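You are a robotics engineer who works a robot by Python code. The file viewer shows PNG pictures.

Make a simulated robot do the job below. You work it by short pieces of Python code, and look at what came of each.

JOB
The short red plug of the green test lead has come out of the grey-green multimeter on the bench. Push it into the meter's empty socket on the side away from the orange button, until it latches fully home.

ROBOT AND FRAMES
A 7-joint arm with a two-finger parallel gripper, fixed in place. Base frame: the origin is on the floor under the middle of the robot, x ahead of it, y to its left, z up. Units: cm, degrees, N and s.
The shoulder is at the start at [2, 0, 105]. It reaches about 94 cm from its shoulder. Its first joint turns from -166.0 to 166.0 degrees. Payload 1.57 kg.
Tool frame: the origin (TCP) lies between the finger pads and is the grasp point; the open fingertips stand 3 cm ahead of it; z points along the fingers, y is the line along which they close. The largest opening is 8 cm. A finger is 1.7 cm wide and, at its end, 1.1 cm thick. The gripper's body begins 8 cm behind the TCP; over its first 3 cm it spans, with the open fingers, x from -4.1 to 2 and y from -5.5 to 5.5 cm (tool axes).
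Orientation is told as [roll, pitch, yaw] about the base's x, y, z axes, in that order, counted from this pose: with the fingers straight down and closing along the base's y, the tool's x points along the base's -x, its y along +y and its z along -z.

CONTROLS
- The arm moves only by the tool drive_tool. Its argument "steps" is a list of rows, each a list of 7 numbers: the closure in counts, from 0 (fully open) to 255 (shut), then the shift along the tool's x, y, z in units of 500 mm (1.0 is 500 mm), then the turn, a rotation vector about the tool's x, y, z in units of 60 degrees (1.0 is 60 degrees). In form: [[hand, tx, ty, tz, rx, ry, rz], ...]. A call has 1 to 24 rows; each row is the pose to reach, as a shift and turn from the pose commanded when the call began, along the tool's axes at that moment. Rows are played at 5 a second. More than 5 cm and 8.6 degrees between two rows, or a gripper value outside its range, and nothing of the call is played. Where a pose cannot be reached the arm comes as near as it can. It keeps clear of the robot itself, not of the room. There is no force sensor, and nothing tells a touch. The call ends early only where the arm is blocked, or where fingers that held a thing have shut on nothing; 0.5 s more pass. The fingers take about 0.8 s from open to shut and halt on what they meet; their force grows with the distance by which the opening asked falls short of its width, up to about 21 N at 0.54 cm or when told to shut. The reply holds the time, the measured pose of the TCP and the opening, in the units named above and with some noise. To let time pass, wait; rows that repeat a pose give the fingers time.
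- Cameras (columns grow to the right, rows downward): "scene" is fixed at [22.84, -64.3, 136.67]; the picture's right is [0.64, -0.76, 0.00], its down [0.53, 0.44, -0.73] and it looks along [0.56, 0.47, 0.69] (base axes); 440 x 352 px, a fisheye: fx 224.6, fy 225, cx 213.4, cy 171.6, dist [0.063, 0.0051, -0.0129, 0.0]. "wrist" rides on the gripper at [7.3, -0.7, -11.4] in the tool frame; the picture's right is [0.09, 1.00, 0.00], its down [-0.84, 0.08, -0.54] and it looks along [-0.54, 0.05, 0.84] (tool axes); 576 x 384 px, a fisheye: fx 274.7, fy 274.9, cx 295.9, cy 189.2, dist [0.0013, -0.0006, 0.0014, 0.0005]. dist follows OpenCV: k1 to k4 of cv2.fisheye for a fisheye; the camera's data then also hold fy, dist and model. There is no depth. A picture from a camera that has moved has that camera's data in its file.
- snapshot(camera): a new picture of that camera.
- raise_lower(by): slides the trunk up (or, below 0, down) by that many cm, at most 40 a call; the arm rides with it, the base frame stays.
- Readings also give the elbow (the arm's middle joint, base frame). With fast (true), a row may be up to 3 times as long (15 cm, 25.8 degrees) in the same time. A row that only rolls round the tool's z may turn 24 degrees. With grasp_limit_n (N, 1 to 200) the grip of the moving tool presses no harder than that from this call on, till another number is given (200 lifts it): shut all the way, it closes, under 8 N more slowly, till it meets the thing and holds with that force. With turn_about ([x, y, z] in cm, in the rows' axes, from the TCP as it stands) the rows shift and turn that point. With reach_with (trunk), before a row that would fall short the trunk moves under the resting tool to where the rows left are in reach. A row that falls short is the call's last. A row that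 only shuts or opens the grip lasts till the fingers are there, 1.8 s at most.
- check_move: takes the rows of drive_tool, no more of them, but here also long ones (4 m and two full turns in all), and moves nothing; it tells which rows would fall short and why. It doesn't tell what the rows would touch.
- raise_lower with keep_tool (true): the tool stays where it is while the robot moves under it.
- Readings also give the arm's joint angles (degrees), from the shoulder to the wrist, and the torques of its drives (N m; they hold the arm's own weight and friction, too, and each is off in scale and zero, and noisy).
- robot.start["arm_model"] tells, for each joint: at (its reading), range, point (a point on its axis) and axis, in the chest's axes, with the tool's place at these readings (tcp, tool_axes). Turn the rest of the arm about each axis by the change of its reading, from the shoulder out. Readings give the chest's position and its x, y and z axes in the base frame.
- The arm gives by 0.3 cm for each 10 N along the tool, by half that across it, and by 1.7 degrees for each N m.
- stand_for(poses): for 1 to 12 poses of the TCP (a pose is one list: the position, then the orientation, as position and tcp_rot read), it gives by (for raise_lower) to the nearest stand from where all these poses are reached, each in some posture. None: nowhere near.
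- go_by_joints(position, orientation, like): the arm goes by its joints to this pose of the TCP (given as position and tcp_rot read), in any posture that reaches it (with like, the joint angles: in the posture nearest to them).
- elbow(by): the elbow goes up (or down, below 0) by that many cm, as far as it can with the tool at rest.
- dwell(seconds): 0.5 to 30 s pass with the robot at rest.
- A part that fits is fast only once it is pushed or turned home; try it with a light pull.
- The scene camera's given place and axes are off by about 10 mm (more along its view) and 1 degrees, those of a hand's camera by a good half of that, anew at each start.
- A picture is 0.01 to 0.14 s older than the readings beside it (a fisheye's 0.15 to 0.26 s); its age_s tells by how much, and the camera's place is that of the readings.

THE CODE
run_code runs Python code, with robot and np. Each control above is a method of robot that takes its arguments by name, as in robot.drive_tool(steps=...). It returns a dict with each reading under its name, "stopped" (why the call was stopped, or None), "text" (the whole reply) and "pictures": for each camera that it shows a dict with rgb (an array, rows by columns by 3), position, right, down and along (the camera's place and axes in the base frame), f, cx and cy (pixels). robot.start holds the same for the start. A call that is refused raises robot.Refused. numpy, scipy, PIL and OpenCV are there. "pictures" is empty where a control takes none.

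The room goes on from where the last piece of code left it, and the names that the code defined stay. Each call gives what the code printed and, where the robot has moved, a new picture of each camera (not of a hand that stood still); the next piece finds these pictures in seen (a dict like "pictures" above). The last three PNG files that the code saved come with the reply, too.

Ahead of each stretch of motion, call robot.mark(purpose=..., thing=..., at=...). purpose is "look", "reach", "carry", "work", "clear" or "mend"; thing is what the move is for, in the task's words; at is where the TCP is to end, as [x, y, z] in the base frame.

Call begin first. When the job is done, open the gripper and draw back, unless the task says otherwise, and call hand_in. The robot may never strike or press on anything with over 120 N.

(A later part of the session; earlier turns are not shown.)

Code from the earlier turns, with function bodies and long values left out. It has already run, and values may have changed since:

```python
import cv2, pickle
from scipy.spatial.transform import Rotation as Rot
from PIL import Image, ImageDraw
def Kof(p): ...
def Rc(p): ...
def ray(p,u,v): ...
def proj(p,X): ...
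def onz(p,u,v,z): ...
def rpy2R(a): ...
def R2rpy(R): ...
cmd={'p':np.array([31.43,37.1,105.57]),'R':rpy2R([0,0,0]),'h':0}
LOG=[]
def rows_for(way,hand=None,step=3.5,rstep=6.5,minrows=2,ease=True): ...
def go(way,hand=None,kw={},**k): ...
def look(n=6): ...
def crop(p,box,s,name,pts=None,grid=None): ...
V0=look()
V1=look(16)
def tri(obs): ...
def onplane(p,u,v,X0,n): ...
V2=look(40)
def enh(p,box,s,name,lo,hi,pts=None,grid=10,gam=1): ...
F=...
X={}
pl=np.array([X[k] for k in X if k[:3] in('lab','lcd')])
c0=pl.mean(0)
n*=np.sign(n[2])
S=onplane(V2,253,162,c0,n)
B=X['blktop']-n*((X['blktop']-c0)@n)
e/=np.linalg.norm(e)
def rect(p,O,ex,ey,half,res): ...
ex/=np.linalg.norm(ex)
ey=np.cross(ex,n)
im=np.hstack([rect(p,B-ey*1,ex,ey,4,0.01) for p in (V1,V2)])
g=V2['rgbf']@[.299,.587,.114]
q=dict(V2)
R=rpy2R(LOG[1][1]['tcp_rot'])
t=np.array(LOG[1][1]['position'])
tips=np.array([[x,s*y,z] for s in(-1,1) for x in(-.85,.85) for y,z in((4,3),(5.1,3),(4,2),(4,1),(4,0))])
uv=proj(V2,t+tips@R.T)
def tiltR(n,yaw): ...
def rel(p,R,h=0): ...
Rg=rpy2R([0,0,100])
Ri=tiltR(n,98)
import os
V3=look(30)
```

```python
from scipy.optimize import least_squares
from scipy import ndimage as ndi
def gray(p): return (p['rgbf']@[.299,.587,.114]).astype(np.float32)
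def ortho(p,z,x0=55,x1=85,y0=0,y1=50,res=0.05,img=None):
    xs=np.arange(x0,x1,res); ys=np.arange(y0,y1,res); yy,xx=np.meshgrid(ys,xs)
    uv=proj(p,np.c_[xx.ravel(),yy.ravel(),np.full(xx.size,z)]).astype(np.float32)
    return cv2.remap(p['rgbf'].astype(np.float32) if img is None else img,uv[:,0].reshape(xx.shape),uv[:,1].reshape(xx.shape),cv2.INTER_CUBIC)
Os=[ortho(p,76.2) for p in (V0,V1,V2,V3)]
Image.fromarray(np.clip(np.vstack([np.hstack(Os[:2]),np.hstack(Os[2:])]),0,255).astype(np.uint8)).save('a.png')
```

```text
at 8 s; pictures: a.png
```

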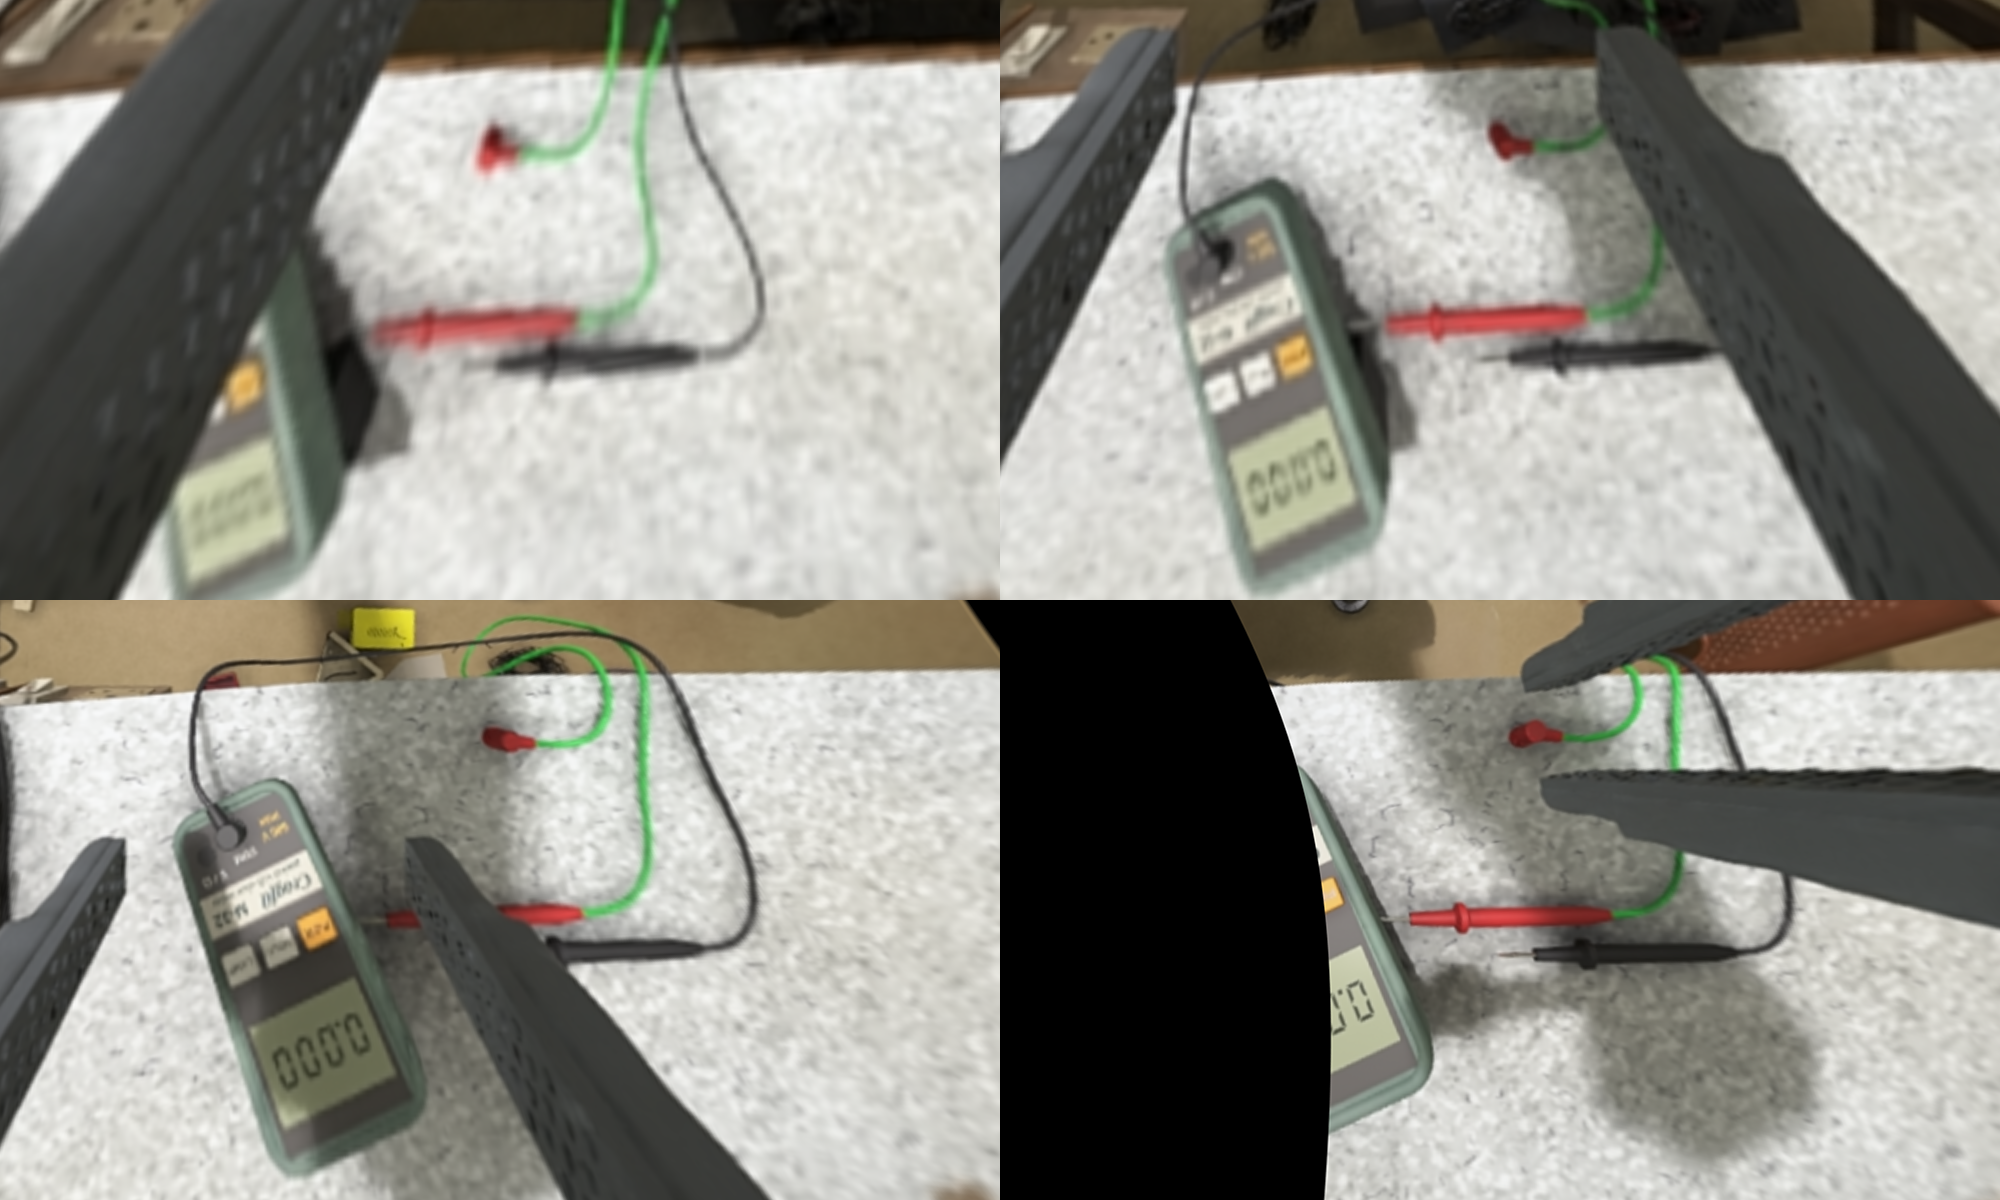

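```python
HE_t0=np.array([7.3,-0.68,-11.6]); HE_R0=Rc({'right':[0.091,0.9959,0],'down':[-0.8365,0.0765,-0.5426],'along':[-0.5404,0.0494,0.84]})
def toolpose(V):
    R=Rc(V)@HE_R0.T; return V['position']-R@HE_t0,R
def corrected(V,he,d):
    t,R=toolpose(V); R2=Rot.from_rotvec(d[3:],degrees=True).as_matrix()@R; t2=t+d[:3]
    C=R2@Rot.from_rotvec(he[3:],degrees=True).as_matrix()@HE_R0
    q=dict(V); q['position']=t2+R2@(HE_t0+he[:3]); q['right'],q['down'],q['along']=C.T; q['T']=t2; q['TR']=R2; return q
def rays(p,uv):
    uv=np.atleast_2d(uv); xd=(uv[:,0]-p['cx'])/p['f']; yd=(uv[:,1]-p['cy'])/p['fy']; td=np.hypot(xd,yd)+1e-12; k=p['dist']; t=td.copy()
    for _ in range(4): t=td/(1+k[0]*t**2+k[1]*t**4+k[2]*t**6+k[3]*t**8)
    return np.c_[np.sin(t)*xd/td,np.sin(t)*yd/td,np.cos(t)]@Rc(p).T
def hit(p,uv,X0,n):
    d=rays(p,uv); o=np.array(p['position']); return o+d*(((np.array(X0)-o)@n)/(d@n))[:,None]
def benchmask(V):
    a=V['rgbf']; g=ndi.gaussian_filter(a,(1,1,0)); m=(g.min(2)>88)&((g.max(2)-g.min(2))<24)
    m[:3]=m[-3:]=0; m[:,:3]=m[:,-3:]=0
    return ndi.binary_erosion(m,iterations=2).astype(np.float32)
def match(A,Bv,z,sig,search=1.8,half=1.3,box=(59,92,-10,50),res=0.05,thr=.6):
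    x0,x1,y0,y1=box; I=[];M=[]
    for V in (A,Bv):
        o=np.log(np.clip(ortho(V,z,x0,x1,y0,y1,res,img=gray(V)),10,255)); m=(ortho(V,z,x0,x1,y0,y1,res,img=benchmask(V))>.9).astype(np.float32)
        f=lambda s: cv2.GaussianBlur(o*m,(0,0),s/res)/(cv2.GaussianBlur(m,(0,0),s/res)+1e-4)
        I.append(((f(sig)-f(sig*2+.25))*m).astype(np.float32)); M.append(m)
    h=int(half/res); s=int(search/res); out=[]
    for i in range(h,I[0].shape[0]-h,int(h*1.3)):
        for j in range(h,I[0].shape[1]-h,int(h*1.3)):
            if M[0][i-h:i+h,j-h:j+h].mean()<.9: continue
            i0,j0=max(0,i-h-s),max(0,j-h-s)
            c=cv2.matchTemplate(I[1][i0:i+h+s,j0:j+h+s],I[0][i-h:i+h,j-h:j+h],cv2.TM_CCOEFF_NORMED)
            a,b=np.unravel_index(c.argmax(),c.shape)
            if c[a,b]<thr or a in(0,c.shape[0]-1) or b in (0,c.shape[1]-1): continue
            if M[1][i0+a:i0+a+2*h,j0+b:j0+b+2*h].mean()<.85: continue
            da=.5*(c[a-1,b]-c[a+1,b])/(c[a-1,b]-2*c[a,b]+c[a+1,b]); db=.5*(c[a,b-1]-c[a,b+1])/(c[a,b-1]-2*c[a,b]+c[a,b+1])
            out.append(np.r_[proj(A,[x0+i*res,y0+j*res,z])[0],proj(Bv,[x0+(i0+a+da+h)*res,y0+(j0+b+db+h)*res,z])[0]])
    return np.array(out)
VS=[V0,V1,V2,V3]; MT={}
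for (i,j,sg) in ((0,1,.15),(1,2,.12),(2,3,.06),(1,3,.12),(0,3,.17),(0,2,.17)):
    MT[i,j]=match(VS[i],VS[j],76.2,sg,half=1.3 if sg<.1 else 2.0); print(i,j,len(MT[i,j]))
Z=np.array([0,0,1.])
def unpack(x): return x[:6],x[6],[corrected(V,x[:6],x[7+6*i:13+6*i]) for i,V in enumerate(VS)]
def resid(x,split=False):
    he,z,C=unpack(x); r={}
    for (i,j),m in MT.items():
        if len(m): 
            e=(proj(C[i],hit(C[j],m[:,2:],[0,0,z],Z))-m[:,:2]); r[i,j]=e
    if split: return r
    e=np.vstack(list(r.values()))/0.25; nn=np.linalg.norm(e,axis=1,keepdims=True)+1e-9; e=e*np.sqrt(4*np.log1p(nn**2/4))/nn
    pr=[he/np.array([.6,.6,.8,.6,.6,.6])]+[x[7+6*i:13+6*i]/np.array([.06,.06,.06,.1,.1,.1]) for i in range(len(VS))]
    return np.r_[e.ravel(),np.concatenate(pr)]
x=np.zeros(7+6*len(VS)); x[6]=76.2
sol=least_squares(resid,x,diff_step=None,x_scale=1); x=sol.x; he,zb,C=unpack(x)
cov=np.linalg.inv(sol.jac.T@sol.jac)
print(he.round(2),zb,np.sqrt(np.diag(cov))[:7].round(2)); print(x[7:].reshape(-1,6).round(2))
for k,e in resid(x,True).items(): print(k,np.median(np.linalg.norm(e,axis=1)).round(2),(np.linalg.norm(e,axis=1)>1).sum())
```

```text
0 1 58
1 2 54
2 3 63
1 3 51
0 3 67
0 2 60
[ 0.34  0.38 -0.   -0.4   0.35 -0.21] 75.60868998111168 [0.06 0.06 0.8  0.06 0.06 0.14 0.8 ]
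[[-0.07  0.04  0.1   0.12 -0.    0.04]
 [ 0.2  -0.05 -0.16 -0.07  0.05 -0.04]
 [-0.14  0.02  0.22 -0.04  0.03 -0.02]
 [-0.   -0.   -0.15  0.07  0.01  0.03]]
(0, 1) 0.09 0
(1, 2) 0.1 3
(2, 3) 0.12 0
(1, 3) 0.09 0
(0, 3) 0.1 0
(0, 2) 0.12 4
at 8 s; pictures: none, as the robot has not moved
```

```python
def toolcam(he):
    q={k:V3[k] for k in('f','fy','cx','cy','dist')}; q['position']=HE_t0+he[:3]
    q['right'],q['down'],q['along']=(Rot.from_rotvec(he[3:],degrees=True).as_matrix()@HE_R0).T; return q
TC=toolcam(he)
FO=[(7.99,-1,0,210.3,150.2,1),(7.99,-1,1,212.5,175.3,1),(7.99,1,0,358.5,161.7,1),(7.99,1,1,353.3,186,.4),(2.81,-1,0,257.7,153.0,1),(2.81,1,0,312,157.5,1),(2.81,-1,1,257.2,180,.2),(2.81,1,1,308.5,184,.2)]
def fr(a,free=True): return np.concatenate([(proj(TC,[a[f],a[2]+s*(w/2+(a[4] if free else 0)),a[3]])[0]-[u,v])*wt for w,s,f,u,v,wt in FO])
for free in (True,False):
    s_=least_squares(fr,[.85,-.85,0,3,0],args=(free,)); print(s_.x.round(2),s_.fun.round(1))
F={'redtop':[(C[3],287.2,157.8),(C[2],421.7,122.3),(C[1],320.8,194.5),(C[0],220.7,234)],
'redrel':[(C[3],279.6,169.8),(C[2],431.5,124.6),(C[1],330.3,194.2),(C[0],228,233.7)],
'redbot':[(C[3],285.5,147.8),(C[2],413.3,118.6),(C[1],319.4,189.5),(C[0],221.8,230.3)]}
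for k,o in F.items(): print(k,*tri(o))
print(onz(C[3],285.5,147.8,zb),onz(C[2],413.3,118.6,zb), C[3]['T'],R2rpy(C[3]['TR']))
ims=[]
for c in C:
    u,v=proj(c,tri(F['redtop'])[0])[0].astype(int); q=dict(c); q['rgbf']=np.dstack([gray(c)]*3)
    enh(q,(u-18,v-20,u+18,v+20),12,'t.png',10,200,grid=5,gam=.7); a=np.array(Image.open('t.png'))
    enh(c,(u-18,v-20,u+18,v+20),12,'t.png',0,255,grid=5,gam=.7); ims.append(np.vstack([a,np.array(Image.open('t.png'))]))
os.remove('t.png'); Image.fromarray(np.hstack(ims)).save('a.png')
```

```text
[ 1.33 -0.25 -0.19  1.61  0.05] [ 0.3 -0.1 -0.3  0.1  0.1  0.1 -0.1  0.1 -0.   0.1 -0.  -0.1 -0.1 -0.3
 -0.  -0.3]
[ 1.42 -0.14 -0.19  1.43  0.  ] [ 0.2 -0.1 -0.4  0.1  0.3  0.1 -0.1  0.1  0.5  0.1 -0.5 -0.1  0.  -0.3
 -0.1 -0.3]
redtop [61.18304495 25.62035621 77.24062944] [array([ 0.1, -0.1]), array([-0.6, -0.5]), array([ 0.3, -0.2]), array([0.1, 0.4])]
redrel [61.40439659 27.05967322 76.67265967] [array([0.6, 0. ]), array([-0.4, -0.2]), array([-0.2, -0.1]), array([0.3, 0.3])]
redbot [61.37935601 25.51937501 75.7356997 ] [array([ 0. , -0.1]), array([ 0. , -0.2]), array([-0. ,  0.3]), array([ 0. , -0.1])]
[61.3687018  25.5831219  75.60868998] [61.43594203 25.58764304 75.60868998] [61.46990706 24.32524704 84.05406606] [ 0.11691539  0.1220472  99.75208456]
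at 8 s; pictures: a.png
```

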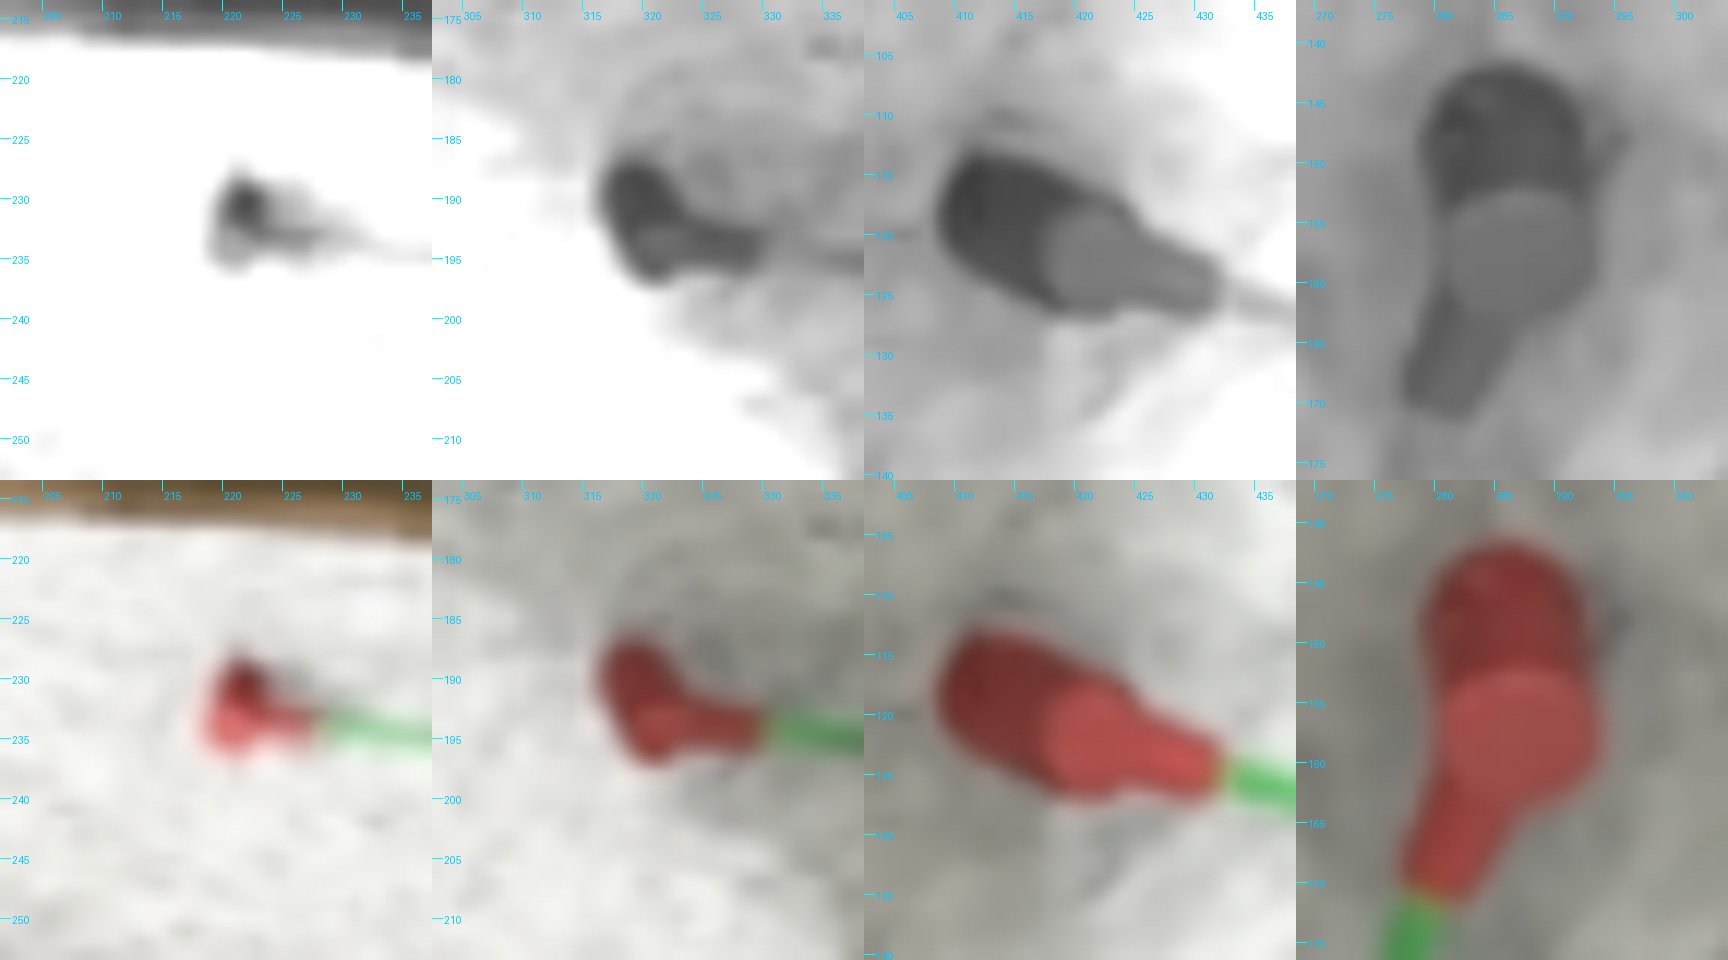

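```python
def resid2(y,con):
    old=[(V['f'],V['fy'],V['cx'],V['cy']) for V in VS]
    for V in VS: V['f']*=1+y[-3]/100; V['fy']*=1+y[-3]/100; V['cx']+=y[-2]; V['cy']+=y[-1]
    r=resid(y[:-3]); global TC
    TC=toolcam(y[:6]); rf=fr([.79,-.79,0,3,.04])/0.3*con
    for V,o in zip(VS,old): V['f'],V['fy'],V['cx'],V['cy']=o
    return np.r_[r,rf,y[-3:]/np.array([3,5,5])]
for con in (0,1):
    s2=least_squares(resid2,np.r_[x,0,0,0],args=(con,)); print(con,s2.cost,sol.cost,s2.x[:7].round(2),s2.x[-3:].round(2),np.sqrt(np.diag(np.linalg.inv(s2.jac.T@s2.jac)))[-3:].round(2)); print(s2.x[7:-3].reshape(-1,6).round(2))
TC=toolcam(he)
for uv in [(102,320),(450,340),(280,351),(87,289),(463,315),(74,315),(473,340),(62,348)]:
    d=ray(TC,*uv); print(uv,(d/-d[0]).round(3))
enh(V2,(40,130,500,384),4,'a.png',0,130,grid=20,gam=.7)
```

```text
0 135.6906941914351 138.1227760342893 [ 0.33  0.36 -0.   -0.15  0.37 -0.1  75.58] [ 0.11 -1.45 -0.09] [0.17 0.66 0.67]
[[-0.06  0.04  0.1   0.09 -0.   -0.01]
 [ 0.2  -0.06 -0.15 -0.08  0.04 -0.05]
 [-0.14  0.02  0.22 -0.03  0.02  0.  ]
 [-0.   -0.   -0.16  0.04  0.03  0.05]]
1 188.77520380750994 138.1227760342893 [-0.16  0.54  1.31 -0.22  0.33 -0.19 74.58] [ 0.27 -1.4   0.22] [0.17 0.66 0.66]
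[[-0.05 -0.05  0.04  0.01  0.05 -0.04]
 [ 0.1  -0.01 -0.2  -0.05  0.1  -0.01]
 [-0.42  0.19  0.25  0.04  0.07  0.05]
 [ 0.37 -0.13 -0.09  0.14 -0.04  0.07]]
(102, 320) [-1.    -0.72   0.438]
(450, 340) [-1.     0.778  0.439]
(280, 351) [-1.     0.038  0.439]
(87, 289) [-1.    -0.881  0.571]
(463, 315) [-1.     0.909  0.561]
(74, 315) [-1.    -0.875  0.417]
(473, 340) [-1.     0.907  0.415]
(62, 348) [-1.    -0.854  0.246]
at 8 s; pictures: a.png
```

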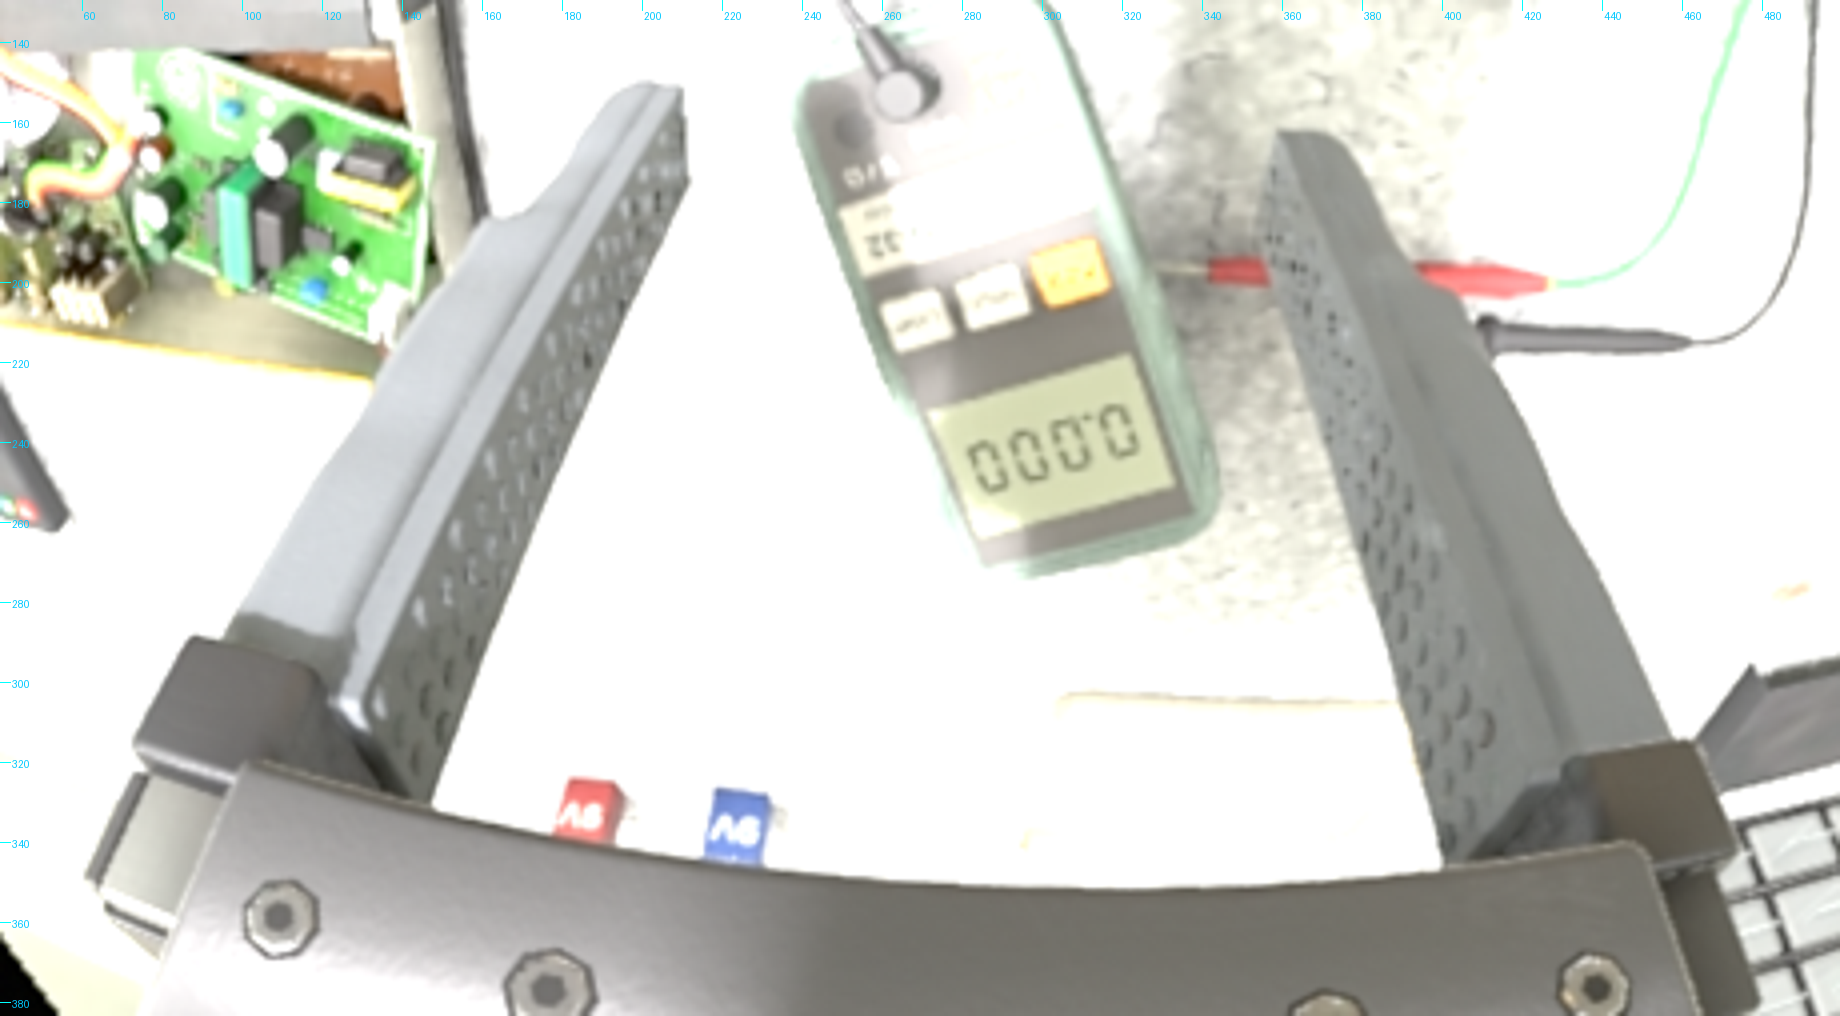

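```python
def resid3(x):
    global TC
    he,z,C=unpack(x); e=np.vstack([(proj(C[i],hit(C[j],m[:,2:],[0,0,z],Z))-m[:,:2]) for (i,j),m in MT.items() if len(m)])/0.2
    nn=np.linalg.norm(e,axis=1,keepdims=True)+1e-9; e=e*np.sqrt(4*np.log1p(nn**2/4))/nn
    D=x[7:].reshape(-1,6); pr=[he/np.array([1,1,2,.6,.6,.6]),(D/np.array([.4,.4,.4,.3,.3,.3])).ravel()]
    for i in range(1,len(VS)):
        a,Ra=toolpose(VS[i]); b,Rb=toolpose(VS[i-1]); dist=np.linalg.norm(a-b)+np.degrees(Rot.from_matrix(Ra.T@Rb).magnitude())*.4
        pr.append((D[i]-D[i-1])/np.r_[[.04+.006*dist]*3,[.08+.004*dist]*3])
    TC=toolcam(he); return np.r_[e.ravel(),np.concatenate(pr),fr([.79,-.79,0,3,.04])/0.2]
def solveBA():
    global x,he,zb,C,TC
    x=np.r_[x,np.zeros(7+6*len(VS)-len(x))]
    s=least_squares(resid3,x); x=s.x; he,zb,C=unpack(x); TC=toolcam(he); print('BA',round(s.cost),he.round(2),round(zb,2)); print(x[7:].reshape(-1,6).round(2))
x[2]+=1.3; x[6]-=1.2; solveBA()
for uv in [(210.3,150.2),(131,306),(212.5,175.3),(146.5,329.5),(194,213.5),(174,213)]: print(uv,hit(TC,uv,[0,-4.04,0],np.array([0,1.,0])).round(2))
def frame(tx,ty,az):
    a=np.array([tx,ty,1.]); a/=np.linalg.norm(a); e=np.array([np.cos(np.radians(az)),np.sin(np.radians(az)),0]); e-=a*(e@a); e/=np.linalg.norm(e); return a,e
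def cone(o,d,p0,a,L,r0,r1):
    w=o-p0; wa=w@a; da=d@a; k=(r1-r0)/L; rr=r0+k*wa
    A=1-da**2-(k*da)**2; Bq=d@w-da*wa-rr*k*da; Cq=w@w-wa**2-rr**2; disc=Bq**2-A*Cq
    t=(-Bq-np.sqrt(np.maximum(disc,0)))/A; s=wa+t*da; ts=np.where((disc>0)&(s>0)&(s<L),t,1e9)
    tc=(L-wa)/da; q=w+tc[:,None]*d-L*a; tt=np.where(((q**2).sum(1)<r1**2)&(da<0),tc,1e9)
    return ts,tt
def plugpts(top,a,e,r=.5,h=1.55):
    t=np.radians(np.arange(0,360,20)); f=np.cross(a,e); ring=np.outer(np.cos(t),e)+np.outer(np.sin(t),f)
    return np.vstack([top+r*ring,top-h*a+r*ring,top-.5*a+np.outer([.6,.9,1.2,1.5],e)])
class Patch:
    def __init__(s,c,X,half,ss=5):
        u,v=proj(c,X)[0].round().astype(int); s.box=(u-half,v-half,u+half,v+half); s.ss=ss; s.n=2*half; s.c=c
        g=(np.arange(s.n*ss)+.5)/ss-.5; uu,vv=np.meshgrid(g+s.box[0],g+s.box[1]); s.d=rays(c,np.c_[uu.ravel(),vv.ravel()]); s.o=np.array(c['position'])
        s.img=c['rgbf'][s.box[1]:s.box[3],s.box[0]:s.box[2]]
    def down(s,m,sig): 
        m=cv2.GaussianBlur(m.reshape(s.n*s.ss,-1).astype(np.float32),(0,0),sig*s.ss); return m.reshape(s.n,s.ss,s.n,s.ss).mean((1,3)).ravel()
def plugres(P,top,a,e,r,h,hr,show=False,sig=.6):
    ts,tt=cone(P.o,P.d,top-h*a,a,h,r,r); rs,rt=cone(P.o,P.d,top-hr*a,e,1.5,.33,.23); tr=np.minimum(rs,rt)
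    T=np.stack([ts,tt,tr]); k=T.argmin(0); ok=T.min(0)<1e8
    nrm=(P.o+np.minimum(ts,100)[:,None]*P.d-top)/r; f=np.cross(a,e); side=ok&(k==0)
    Bs=[side,side*(nrm@e),side*(nrm@f),ok&(k==1),ok&(k==2)]
    I=P.img.reshape(-1,3); Y=I@[.299,.587,.114]; red=I[:,0]-Y; w=ndi.binary_dilation((I[:,1]-I[:,0]>12).reshape(P.n,P.n),iterations=1).ravel()==0
    gx,gy=np.meshgrid(np.linspace(-1,1,P.n),np.linspace(-1,1,P.n)); out=[]
    for ch,sg,wt in ((Y,sig,1),(red,sig*1.8,1)):
        A=np.stack([P.down(b,sg) for b in Bs],1); bg=1-A[:,0]-A[:,3]-A[:,4]; A=np.c_[A,bg,bg*gx.ravel(),bg*gy.ravel(),bg*(gx**2+gy**2).ravel()]
        co=np.linalg.lstsq(A[w],ch[w],rcond=None)[0]; out.append((A@co-ch)*w*wt)
    return np.concatenate(out)
F={'redtop':[(C[3],287.2,157.8),(C[2],421.7,122.3),(C[1],320.8,194.5),(C[0],220.7,234)]}
top0=tri(F['redtop'])[0]
PS=[Patch(C[3],top0-.5*Z,19),Patch(C[2],top0-.5*Z,16),Patch(C[1],top0-.5*Z,11),Patch(C[0],top0-.5*Z,9)]
def pres(y): 
    a,e=frame(y[3],y[4],y[5]*50); return np.concatenate([plugres(P,y[:3],a,e,*y[6:9]) for P in PS])
def gn(f,y,h=.02,it=15):
    y=np.array(y,float); r=f(y)
    for _ in range(it):
        J=np.stack([(f(y+h*v)-f(y-h*v))/(2*h) for v in np.eye(len(y))],1); d=-np.linalg.lstsq(J,r,rcond=None)[0]
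        for s in (1,.5,.25):
            r2=f(y+s*d)
            if r2@r2<r@r: y=y+s*d; r=r2; break
        else: break
    return y,np.sqrt(np.mean(r**2))
yp,rms=gn(pres,np.r_[top0,-.1,.05,82/50,.5,1.5,.5]); print(yp.round(3),yp[5]*50,rms,'top above bench',yp[2]-zb)
a,e=frame(yp[3],yp[4],yp[5]*50); ims=[]
for c in C:
    u,v=proj(c,yp[:3])[0].astype(int); enh(c,(u-18,v-20,u+18,v+20),12,'a.png',0,255,pts=proj(c,plugpts(yp[:3],a,e,yp[6],yp[7])),grid=5,gam=.7); ims.append(np.array(Image.open('a.png')))
Image.fromarray(np.hstack(ims)).save('a.png')
print('in tool',C[3]['TR'].T@(yp[:3]-C[3]['T']),C[3]['T'])
```

```text
BA 162 [-0.21  0.59  1.42 -0.37  0.32 -0.15] 74.23
[[-0.25  0.1   0.18  0.2   0.13  0.05]
 [ 0.02  0.01 -0.19  0.04  0.12 -0.02]
 [-0.36  0.11  0.19  0.05  0.09 -0.01]
 [ 0.59 -0.23 -0.18  0.11  0.02  0.03]]
(210.3, 150.2) [[ 0.81 -4.04  2.95]]
(131, 306) [[ 0.65 -4.04 -6.68]]
(212.5, 175.3) [[-0.82 -4.04  3.08]]
(146.5, 329.5) [[-0.77 -4.04 -6.65]]
(194, 213.5) [[-0.8  -4.04 -0.53]]
(174, 213) [[ 0.77 -4.04 -2.54]]
[61.5   25.955 75.808 -0.112  0.093  1.65   0.518  1.539  0.432] 82.49424966187844 7.1481896176505355 top above bench 1.581764734267125
in tool [-1.93236612  0.2196947   8.21508462] [62.05847232 24.10109942 84.02499759]
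at 8 s; pictures: a.png
```

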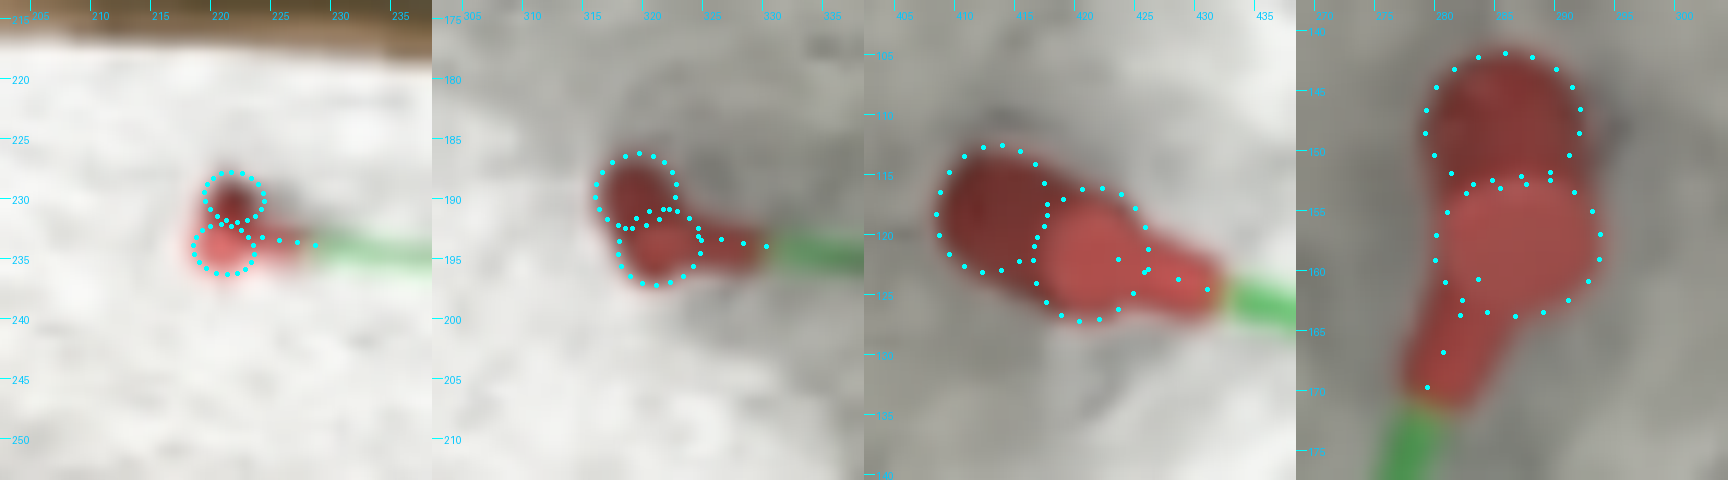

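```python
F={'lcd1':[(2,322,217.6),(1,260.5,250.3),(0,183.8,271.0),(3,172.5,21.8)],'lcd2':[(2,333.5,250.7),(1,268.3,267.8),(0,190.8,283.3),(3,116.3,42.8)],'lcd3':[(2,284,263.8),(1,242,274),(0,175.0,286.8)],
'blktop':[(2,264.2,153.3),(1,225.9,218.1)],'sock':[(2,253,162),(1,222,219.2)],'lab2':[(2,306.3,162.6),(1,249.3,220.6)]}
X={}
for k,o in F.items():
    X[k],er=tri([(C[i],u,v) for i,u,v in o]); print(k,X[k].round(2),er)
def mframe(tilt,az):
    t,a=np.radians([tilt,az]); ey=np.array([np.cos(t)*np.cos(a),np.cos(t)*np.sin(a),np.sin(t)]); ex=np.array([np.sin(a),-np.cos(a),0]); return ex,ey,np.cross(ex,ey)
d=X['lcd2']-X['lcd1']; print(np.degrees(np.arctan2(d[2],np.hypot(*d[:2]))),np.degrees(np.arctan2(d[1],d[0])))
# photometric fit of the face: patches defined in view 2
def samp(c,P,sig):
    uv=proj(c,P); return ndi.map_coordinates(ndi.gaussian_filter(np.log(gray(c)+5),sig) if sig else np.log(gray(c)+5),[uv[:,1],uv[:,0]],order=3)
ex,ey,n=mframe(17,24.5)
for name,uv,hw,hh,views in [('600V',(290,150),.7,.65,[1]),('COM',(275,164),.6,.28,[1]),('Cragfil',(293,177),1.2,.6,[1]),('M32',(259,187),.45,.5,[1]),('dig',(315,238.5),.8,.8,[0,1,3]),('dig2',(292,245),.8,.7,[0,1])]:
    for j in views:
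        best=[]
        Xc=onplane(C[2],*uv,X['lcd1'],n); gx,gy=np.meshgrid(np.arange(-hw,hw,.04),np.arange(-hh,hh,.04)); P=Xc+gx.reshape(-1,1)*ex+gy.reshape(-1,1)*ey
        ref=samp(C[2],P,{0:1.9,1:1.2,3:0}[j]); o=C[2]['position']
        for s in np.arange(.95,1.05,.002): best.append((np.corrcoef(ref,samp(C[j],o+(P-o)*s,0))[0,1],s))
        cc,s=max(best); Q=o+(Xc-o)*s; print(name,j,round(cc,3),Q.round(2),np.array([(Q-X['lcd1'])@v for v in(ex,ey,n)]).round(2))
```

```text
lcd1 [69.77 17.63 79.75] [array([0.2, 0.5]), array([ 0.1, -0.1]), array([-0. , -0.1]), array([ 0.2, -0.4])]
lcd2 [72.61 18.98 80.7 ] [array([-0.4, -0. ]), array([0.3, 0.1]), array([-0.1, -0. ]), array([0.2, 0. ])]
lcd3 [74.61 14.78 80.8 ] [array([0.1, 0.5]), array([0.1, 0.3]), array([-0.1, -0.4])]
blktop [64.49 12.55 79.23] [array([0., 0.]), array([-0., -0.])]
sock [66.14 11.53 77.56] [array([-0., -0.]), array([0., 0.])]
lab2 [65.45 15.82 78.24] [array([-0.5, -0.5]), array([0.3, 0.3])]
16.7705016302113 25.28449154089321
600V 1 0.957 [64.83 14.5  77.53] [ 0.81 -6.19 -0.43]
COM 1 0.959 [66.03 13.37 77.86] [ 2.33 -5.5  -0.3 ]
Cragfil 1 0.927 [66.87 14.92 78.29] [ 1.27 -4.02 -0.3 ]
M32 1 0.777 [68.16 12.15 78.16] [ 4.33 -4.04 -0.43]
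dig 0 0.839 [71.65 17.25 80.27] [1.13 1.64 0.04]
dig 1 0.885 [71.68 17.25 80.23] [ 1.14  1.66 -0.  ]
dig 3 0.117 [71.84 17.29 80.06] [ 1.18  1.76 -0.21]
dig2 0 0.737 [72.61 15.33 80.25] [ 3.27  1.71 -0.  ]
dig2 1 0.859 [72.57 15.33 80.28] [3.26 1.69 0.04]
at 8 s; pictures: none, as the robot has not moved
```

```python
def tocmd(T,R,c=None):
    c=C[-1] if c is None else c
    return T-(c['T']-c['cmd']['p']), c['cmd']['R']@c['TR'].T@R
ag=np.array([-.10,.07,1]); ag/=np.linalg.norm(ag); Rg=tiltR(ag,96)
top=yp[:3]+[0,-.03,0]
Tg=top-Rg@np.array([-.28,0,2.0])
p,R=tocmd(Tg+1.4*ag,Rg); print(p,R2rpy(R))
robot.mark(purpose='reach',thing='short red plug of the green test lead',at=[float(v) for v in tocmd(Tg,Rg)[0]])
r=go([(p,R)],hand=178,step=1.3)
V4=look(30); VS.append(V4)
def addview(V,pairs,box=(59,92,-10,50)):
    global x
    k=len(VS)-1; x=np.r_[x[:7+6*k],x[1+6*k:7+6*k]]; he,zb,C=unpack(x)
    for i,sg in pairs: MT[i,k]=match(C[i],C[k],zb,sg,search=1.0,half=1.3 if sg<.1 else 2.0,box=box); print(i,k,len(MT[i,k]))
    solveBA()
addview(V4,[(1,.12),(2,.06),(3,.05)])
crop(V4,(0,0,576,384),3,'a.png',grid=50)
enh(V4,(245,120,325,200),16,'b.png',0,220,gam=.8,pts=proj(C[4],plugpts(yp[:3],a,e,yp[6],yp[7])))
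```

```text
[60.73249697 26.18264943 79.48010533] [-5.37330518  4.47753993 96.03046407]
6 rows; stopped: None
time_s: 9.8
position: [60.74, 26.22, 79.52]
tcp_rot: [-5.5, 4.4, 96.2]
gripper_width: 2.39
joint angles: [-18.2, 60.4, 14.4, 67.9, -23.9, 51.2, -56.6]
joint torques: [-0.86, -18.85, 1.64, -7.07, -0.01, 0.04, 0.04]
elbow: [33.17, 11.28, 119.54]
joints allow a turn about the tool's z of: [270.0, -130.0]
trunk travel left (down, up): [-6.5, 5.0]
chest position: [-0.1, 0.03, 105.08]
chest axes: [[1.0, 0.0, 0.0], [0.0, 1.0, 0.0], [0.0, 0.0, 1.0]]
cmd [60.73 26.18 79.48] [-5.4  4.5 96. ]
1 4 45
2 4 115
3 4 194
BA 208 [-0.2   0.58  1.42 -0.39  0.28 -0.15] 74.36
[[-0.25  0.06  0.2   0.23  0.14  0.06]
 [-0.02  0.04 -0.19  0.06  0.11 -0.03]
 [-0.46  0.17  0.23  0.07  0.06 -0.05]
 [ 0.47 -0.18 -0.12  0.1  -0.05  0.01]
 [ 0.27 -0.08 -0.13  0.13  0.03 -0.02]]
at 10 s; pictures: scene, wrist, a.png, b.png
```

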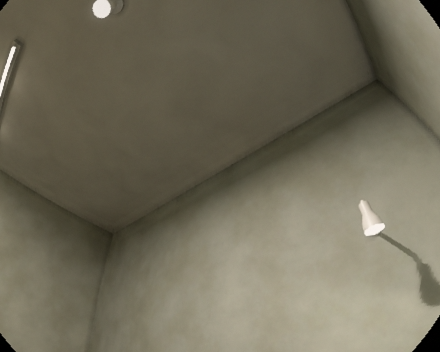

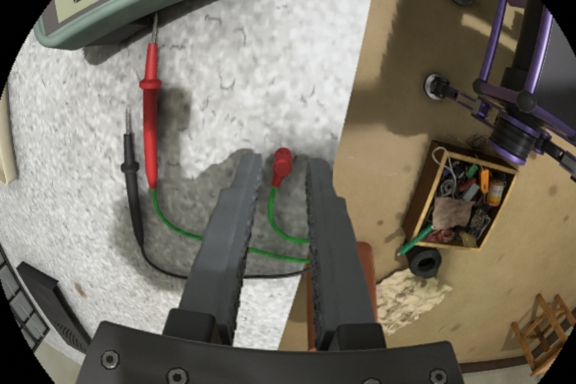

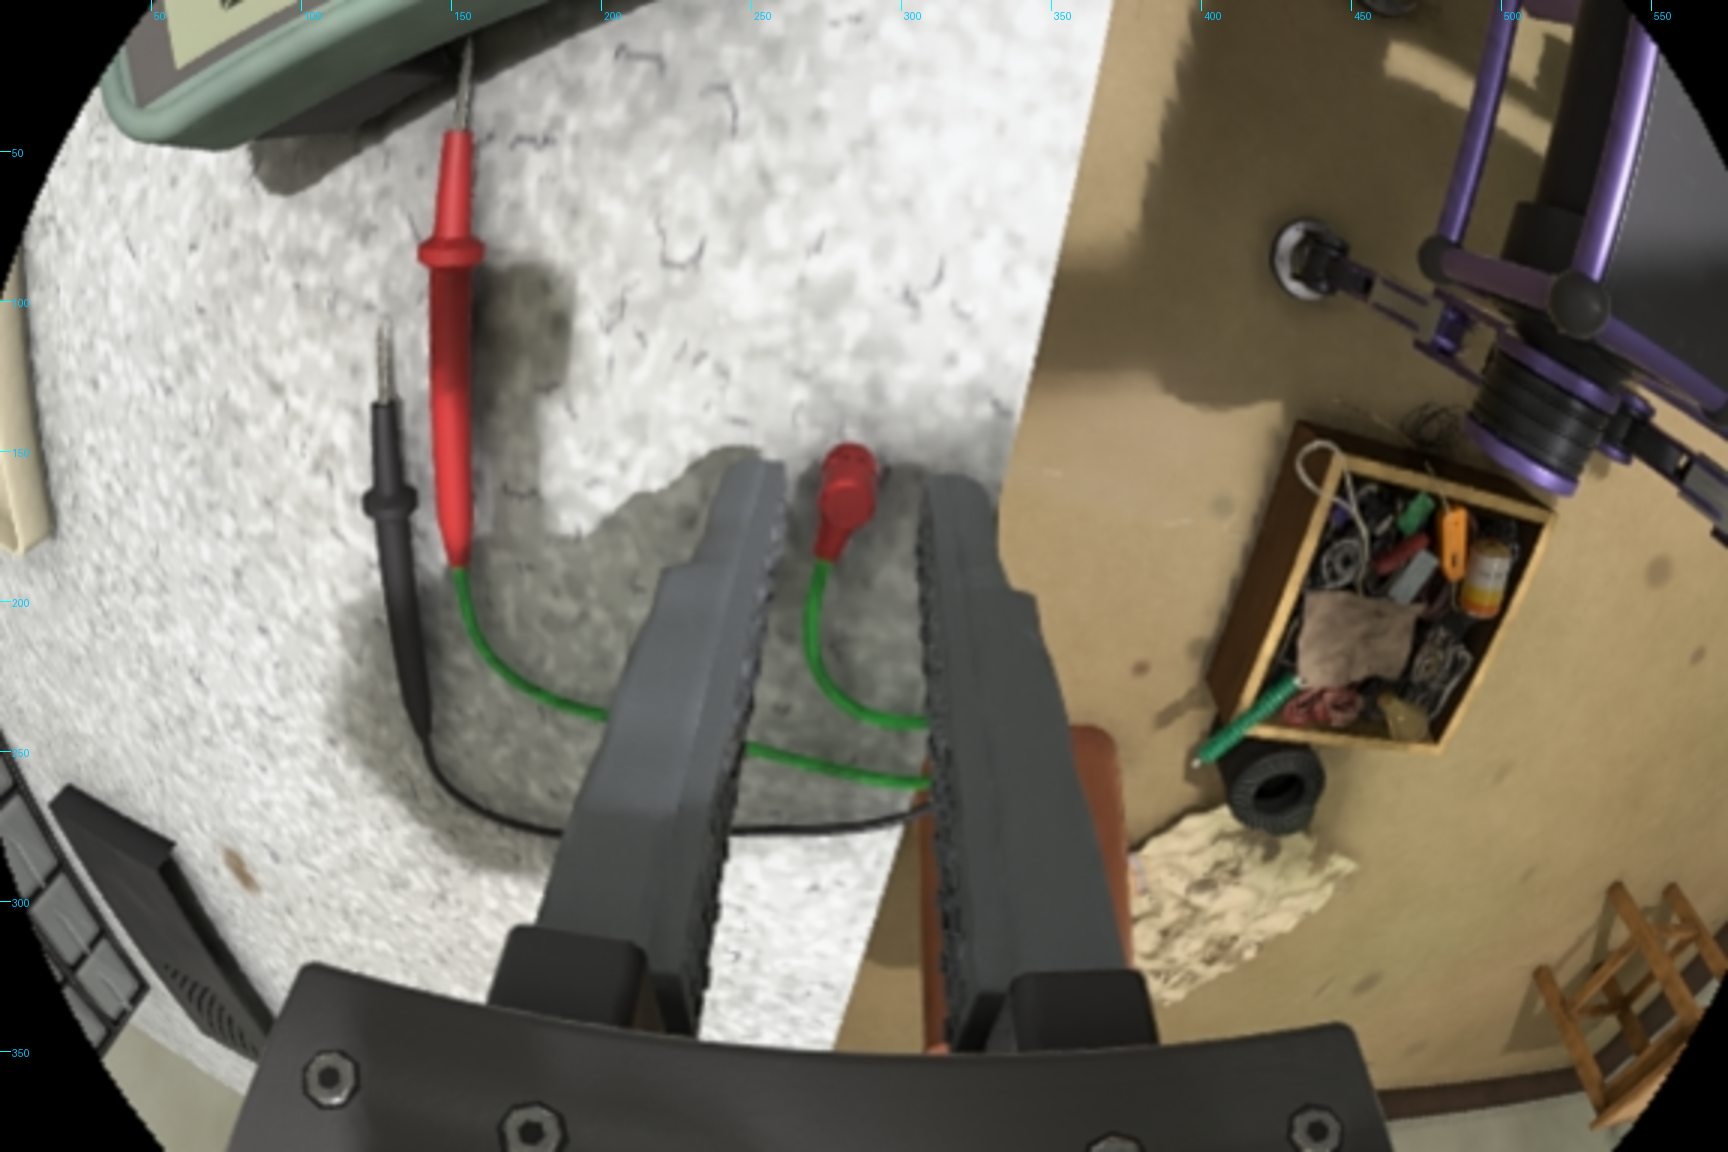

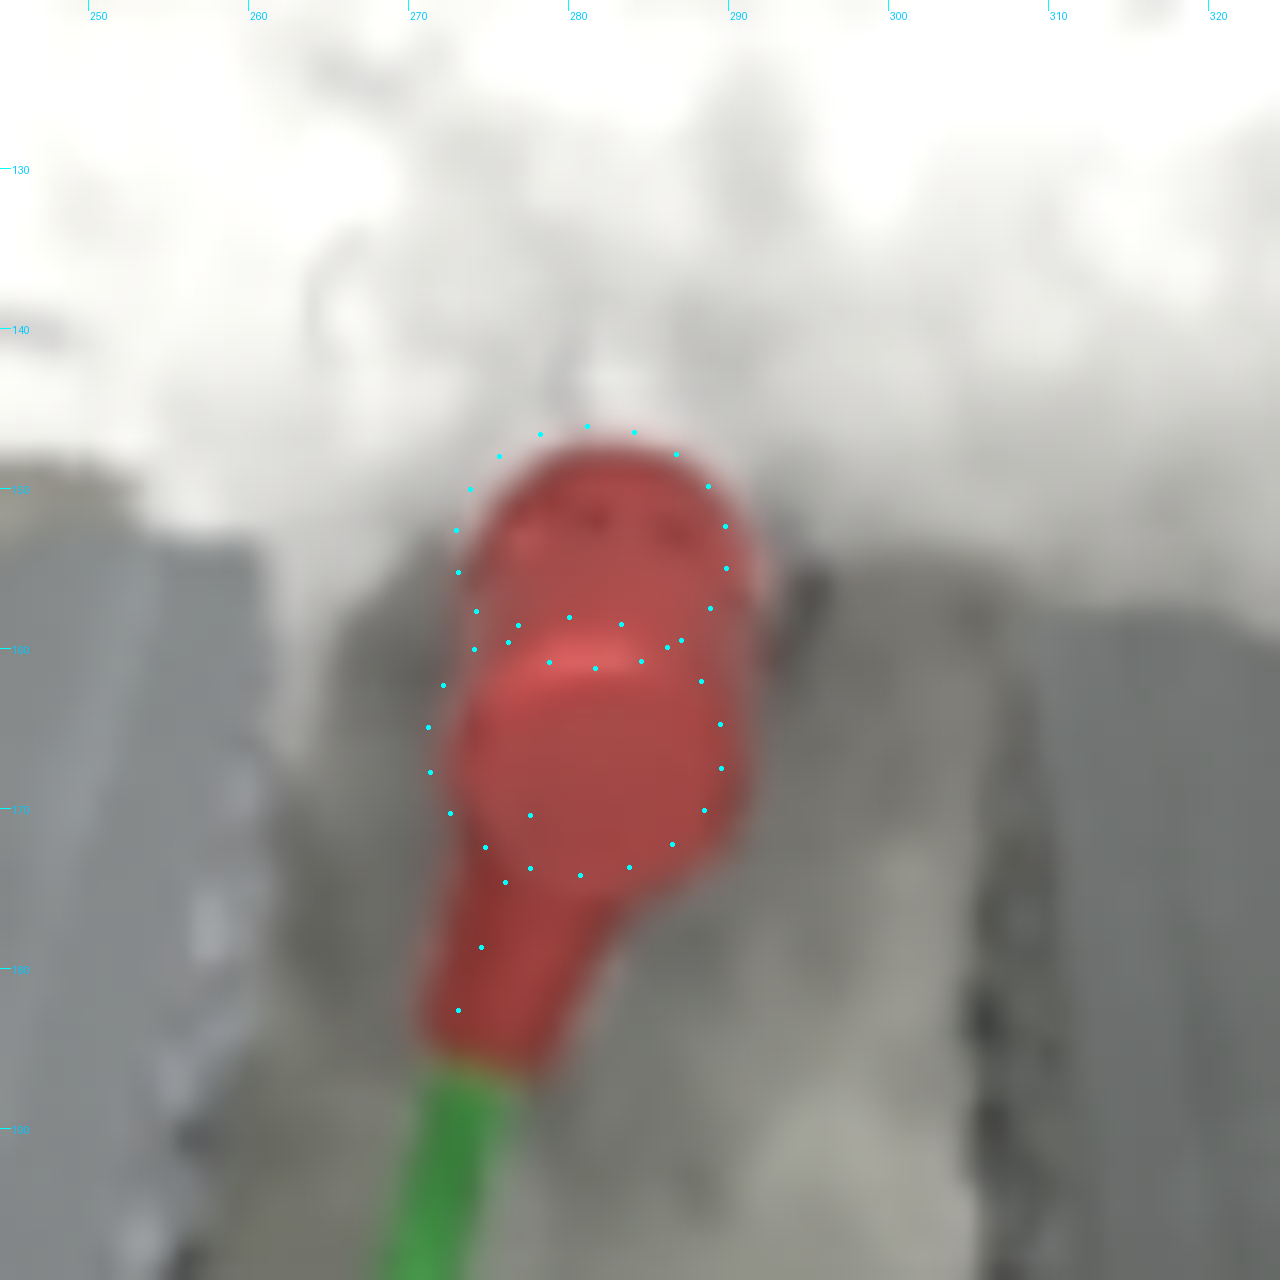

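```python
top0=tri([(C[4],281.7,168),(C[3],287.2,157.8),(C[2],421.7,122.3),(C[1],320.8,194.5),(C[0],220.7,234)])[0]
PS=[Patch(C[4],top0-.5*Z,23),Patch(C[3],top0-.5*Z,19),Patch(C[2],top0-.5*Z,16),Patch(C[1],top0-.5*Z,11),Patch(C[0],top0-.5*Z,9)]
yp,rms=gn(pres,np.r_[top0,yp[3:]]); print(yp.round(3),yp[5]*50,rms,'top above bench',yp[2]-zb)
a,e=frame(yp[3],yp[4],yp[5]*50); ims=[]
for c in C[1:]:
    u,v=proj(c,yp[:3]-.5*a)[0].astype(int); enh(c,(u-18,v-24,u+18,v+24),12,'a.png',0,255,pts=proj(c,plugpts(yp[:3],a,e,yp[6],yp[7])),grid=5,gam=.7); i1=np.array(Image.open('a.png'))
    q=dict(c); q['rgbf']=np.dstack([gray(c)]*3); enh(q,(u-18,v-24,u+18,v+24),12,'a.png',20,140,grid=5,gam=.8); ims.append(np.vstack([i1,np.array(Image.open('a.png'))]))
Image.fromarray(np.hstack(ims)).save('a.png')
c=C[4]; print('in tool',c['TR'].T@(yp[:3]-c['T']),c['TR'].T@a,c['TR'].T@e,c['T'],'tip above bench',(c['T']+c['TR']@[0,0,3])[2]-zb)
```

```text
[61.408 25.978 75.921 -0.105  0.11   1.657  0.523  1.482  0.4  ] 82.85192232358112 9.142019936388724 top above bench 1.5575233460006928
in tool [-0.13847699 -0.11215636  3.28633869] [-0.04391215 -0.00586767 -0.99901816] [-0.96987567 -0.23958676  0.04403838] [60.96855128 26.04109903 79.18215992] tip above bench 1.841453291201617
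at 10 s; pictures: a.png
```

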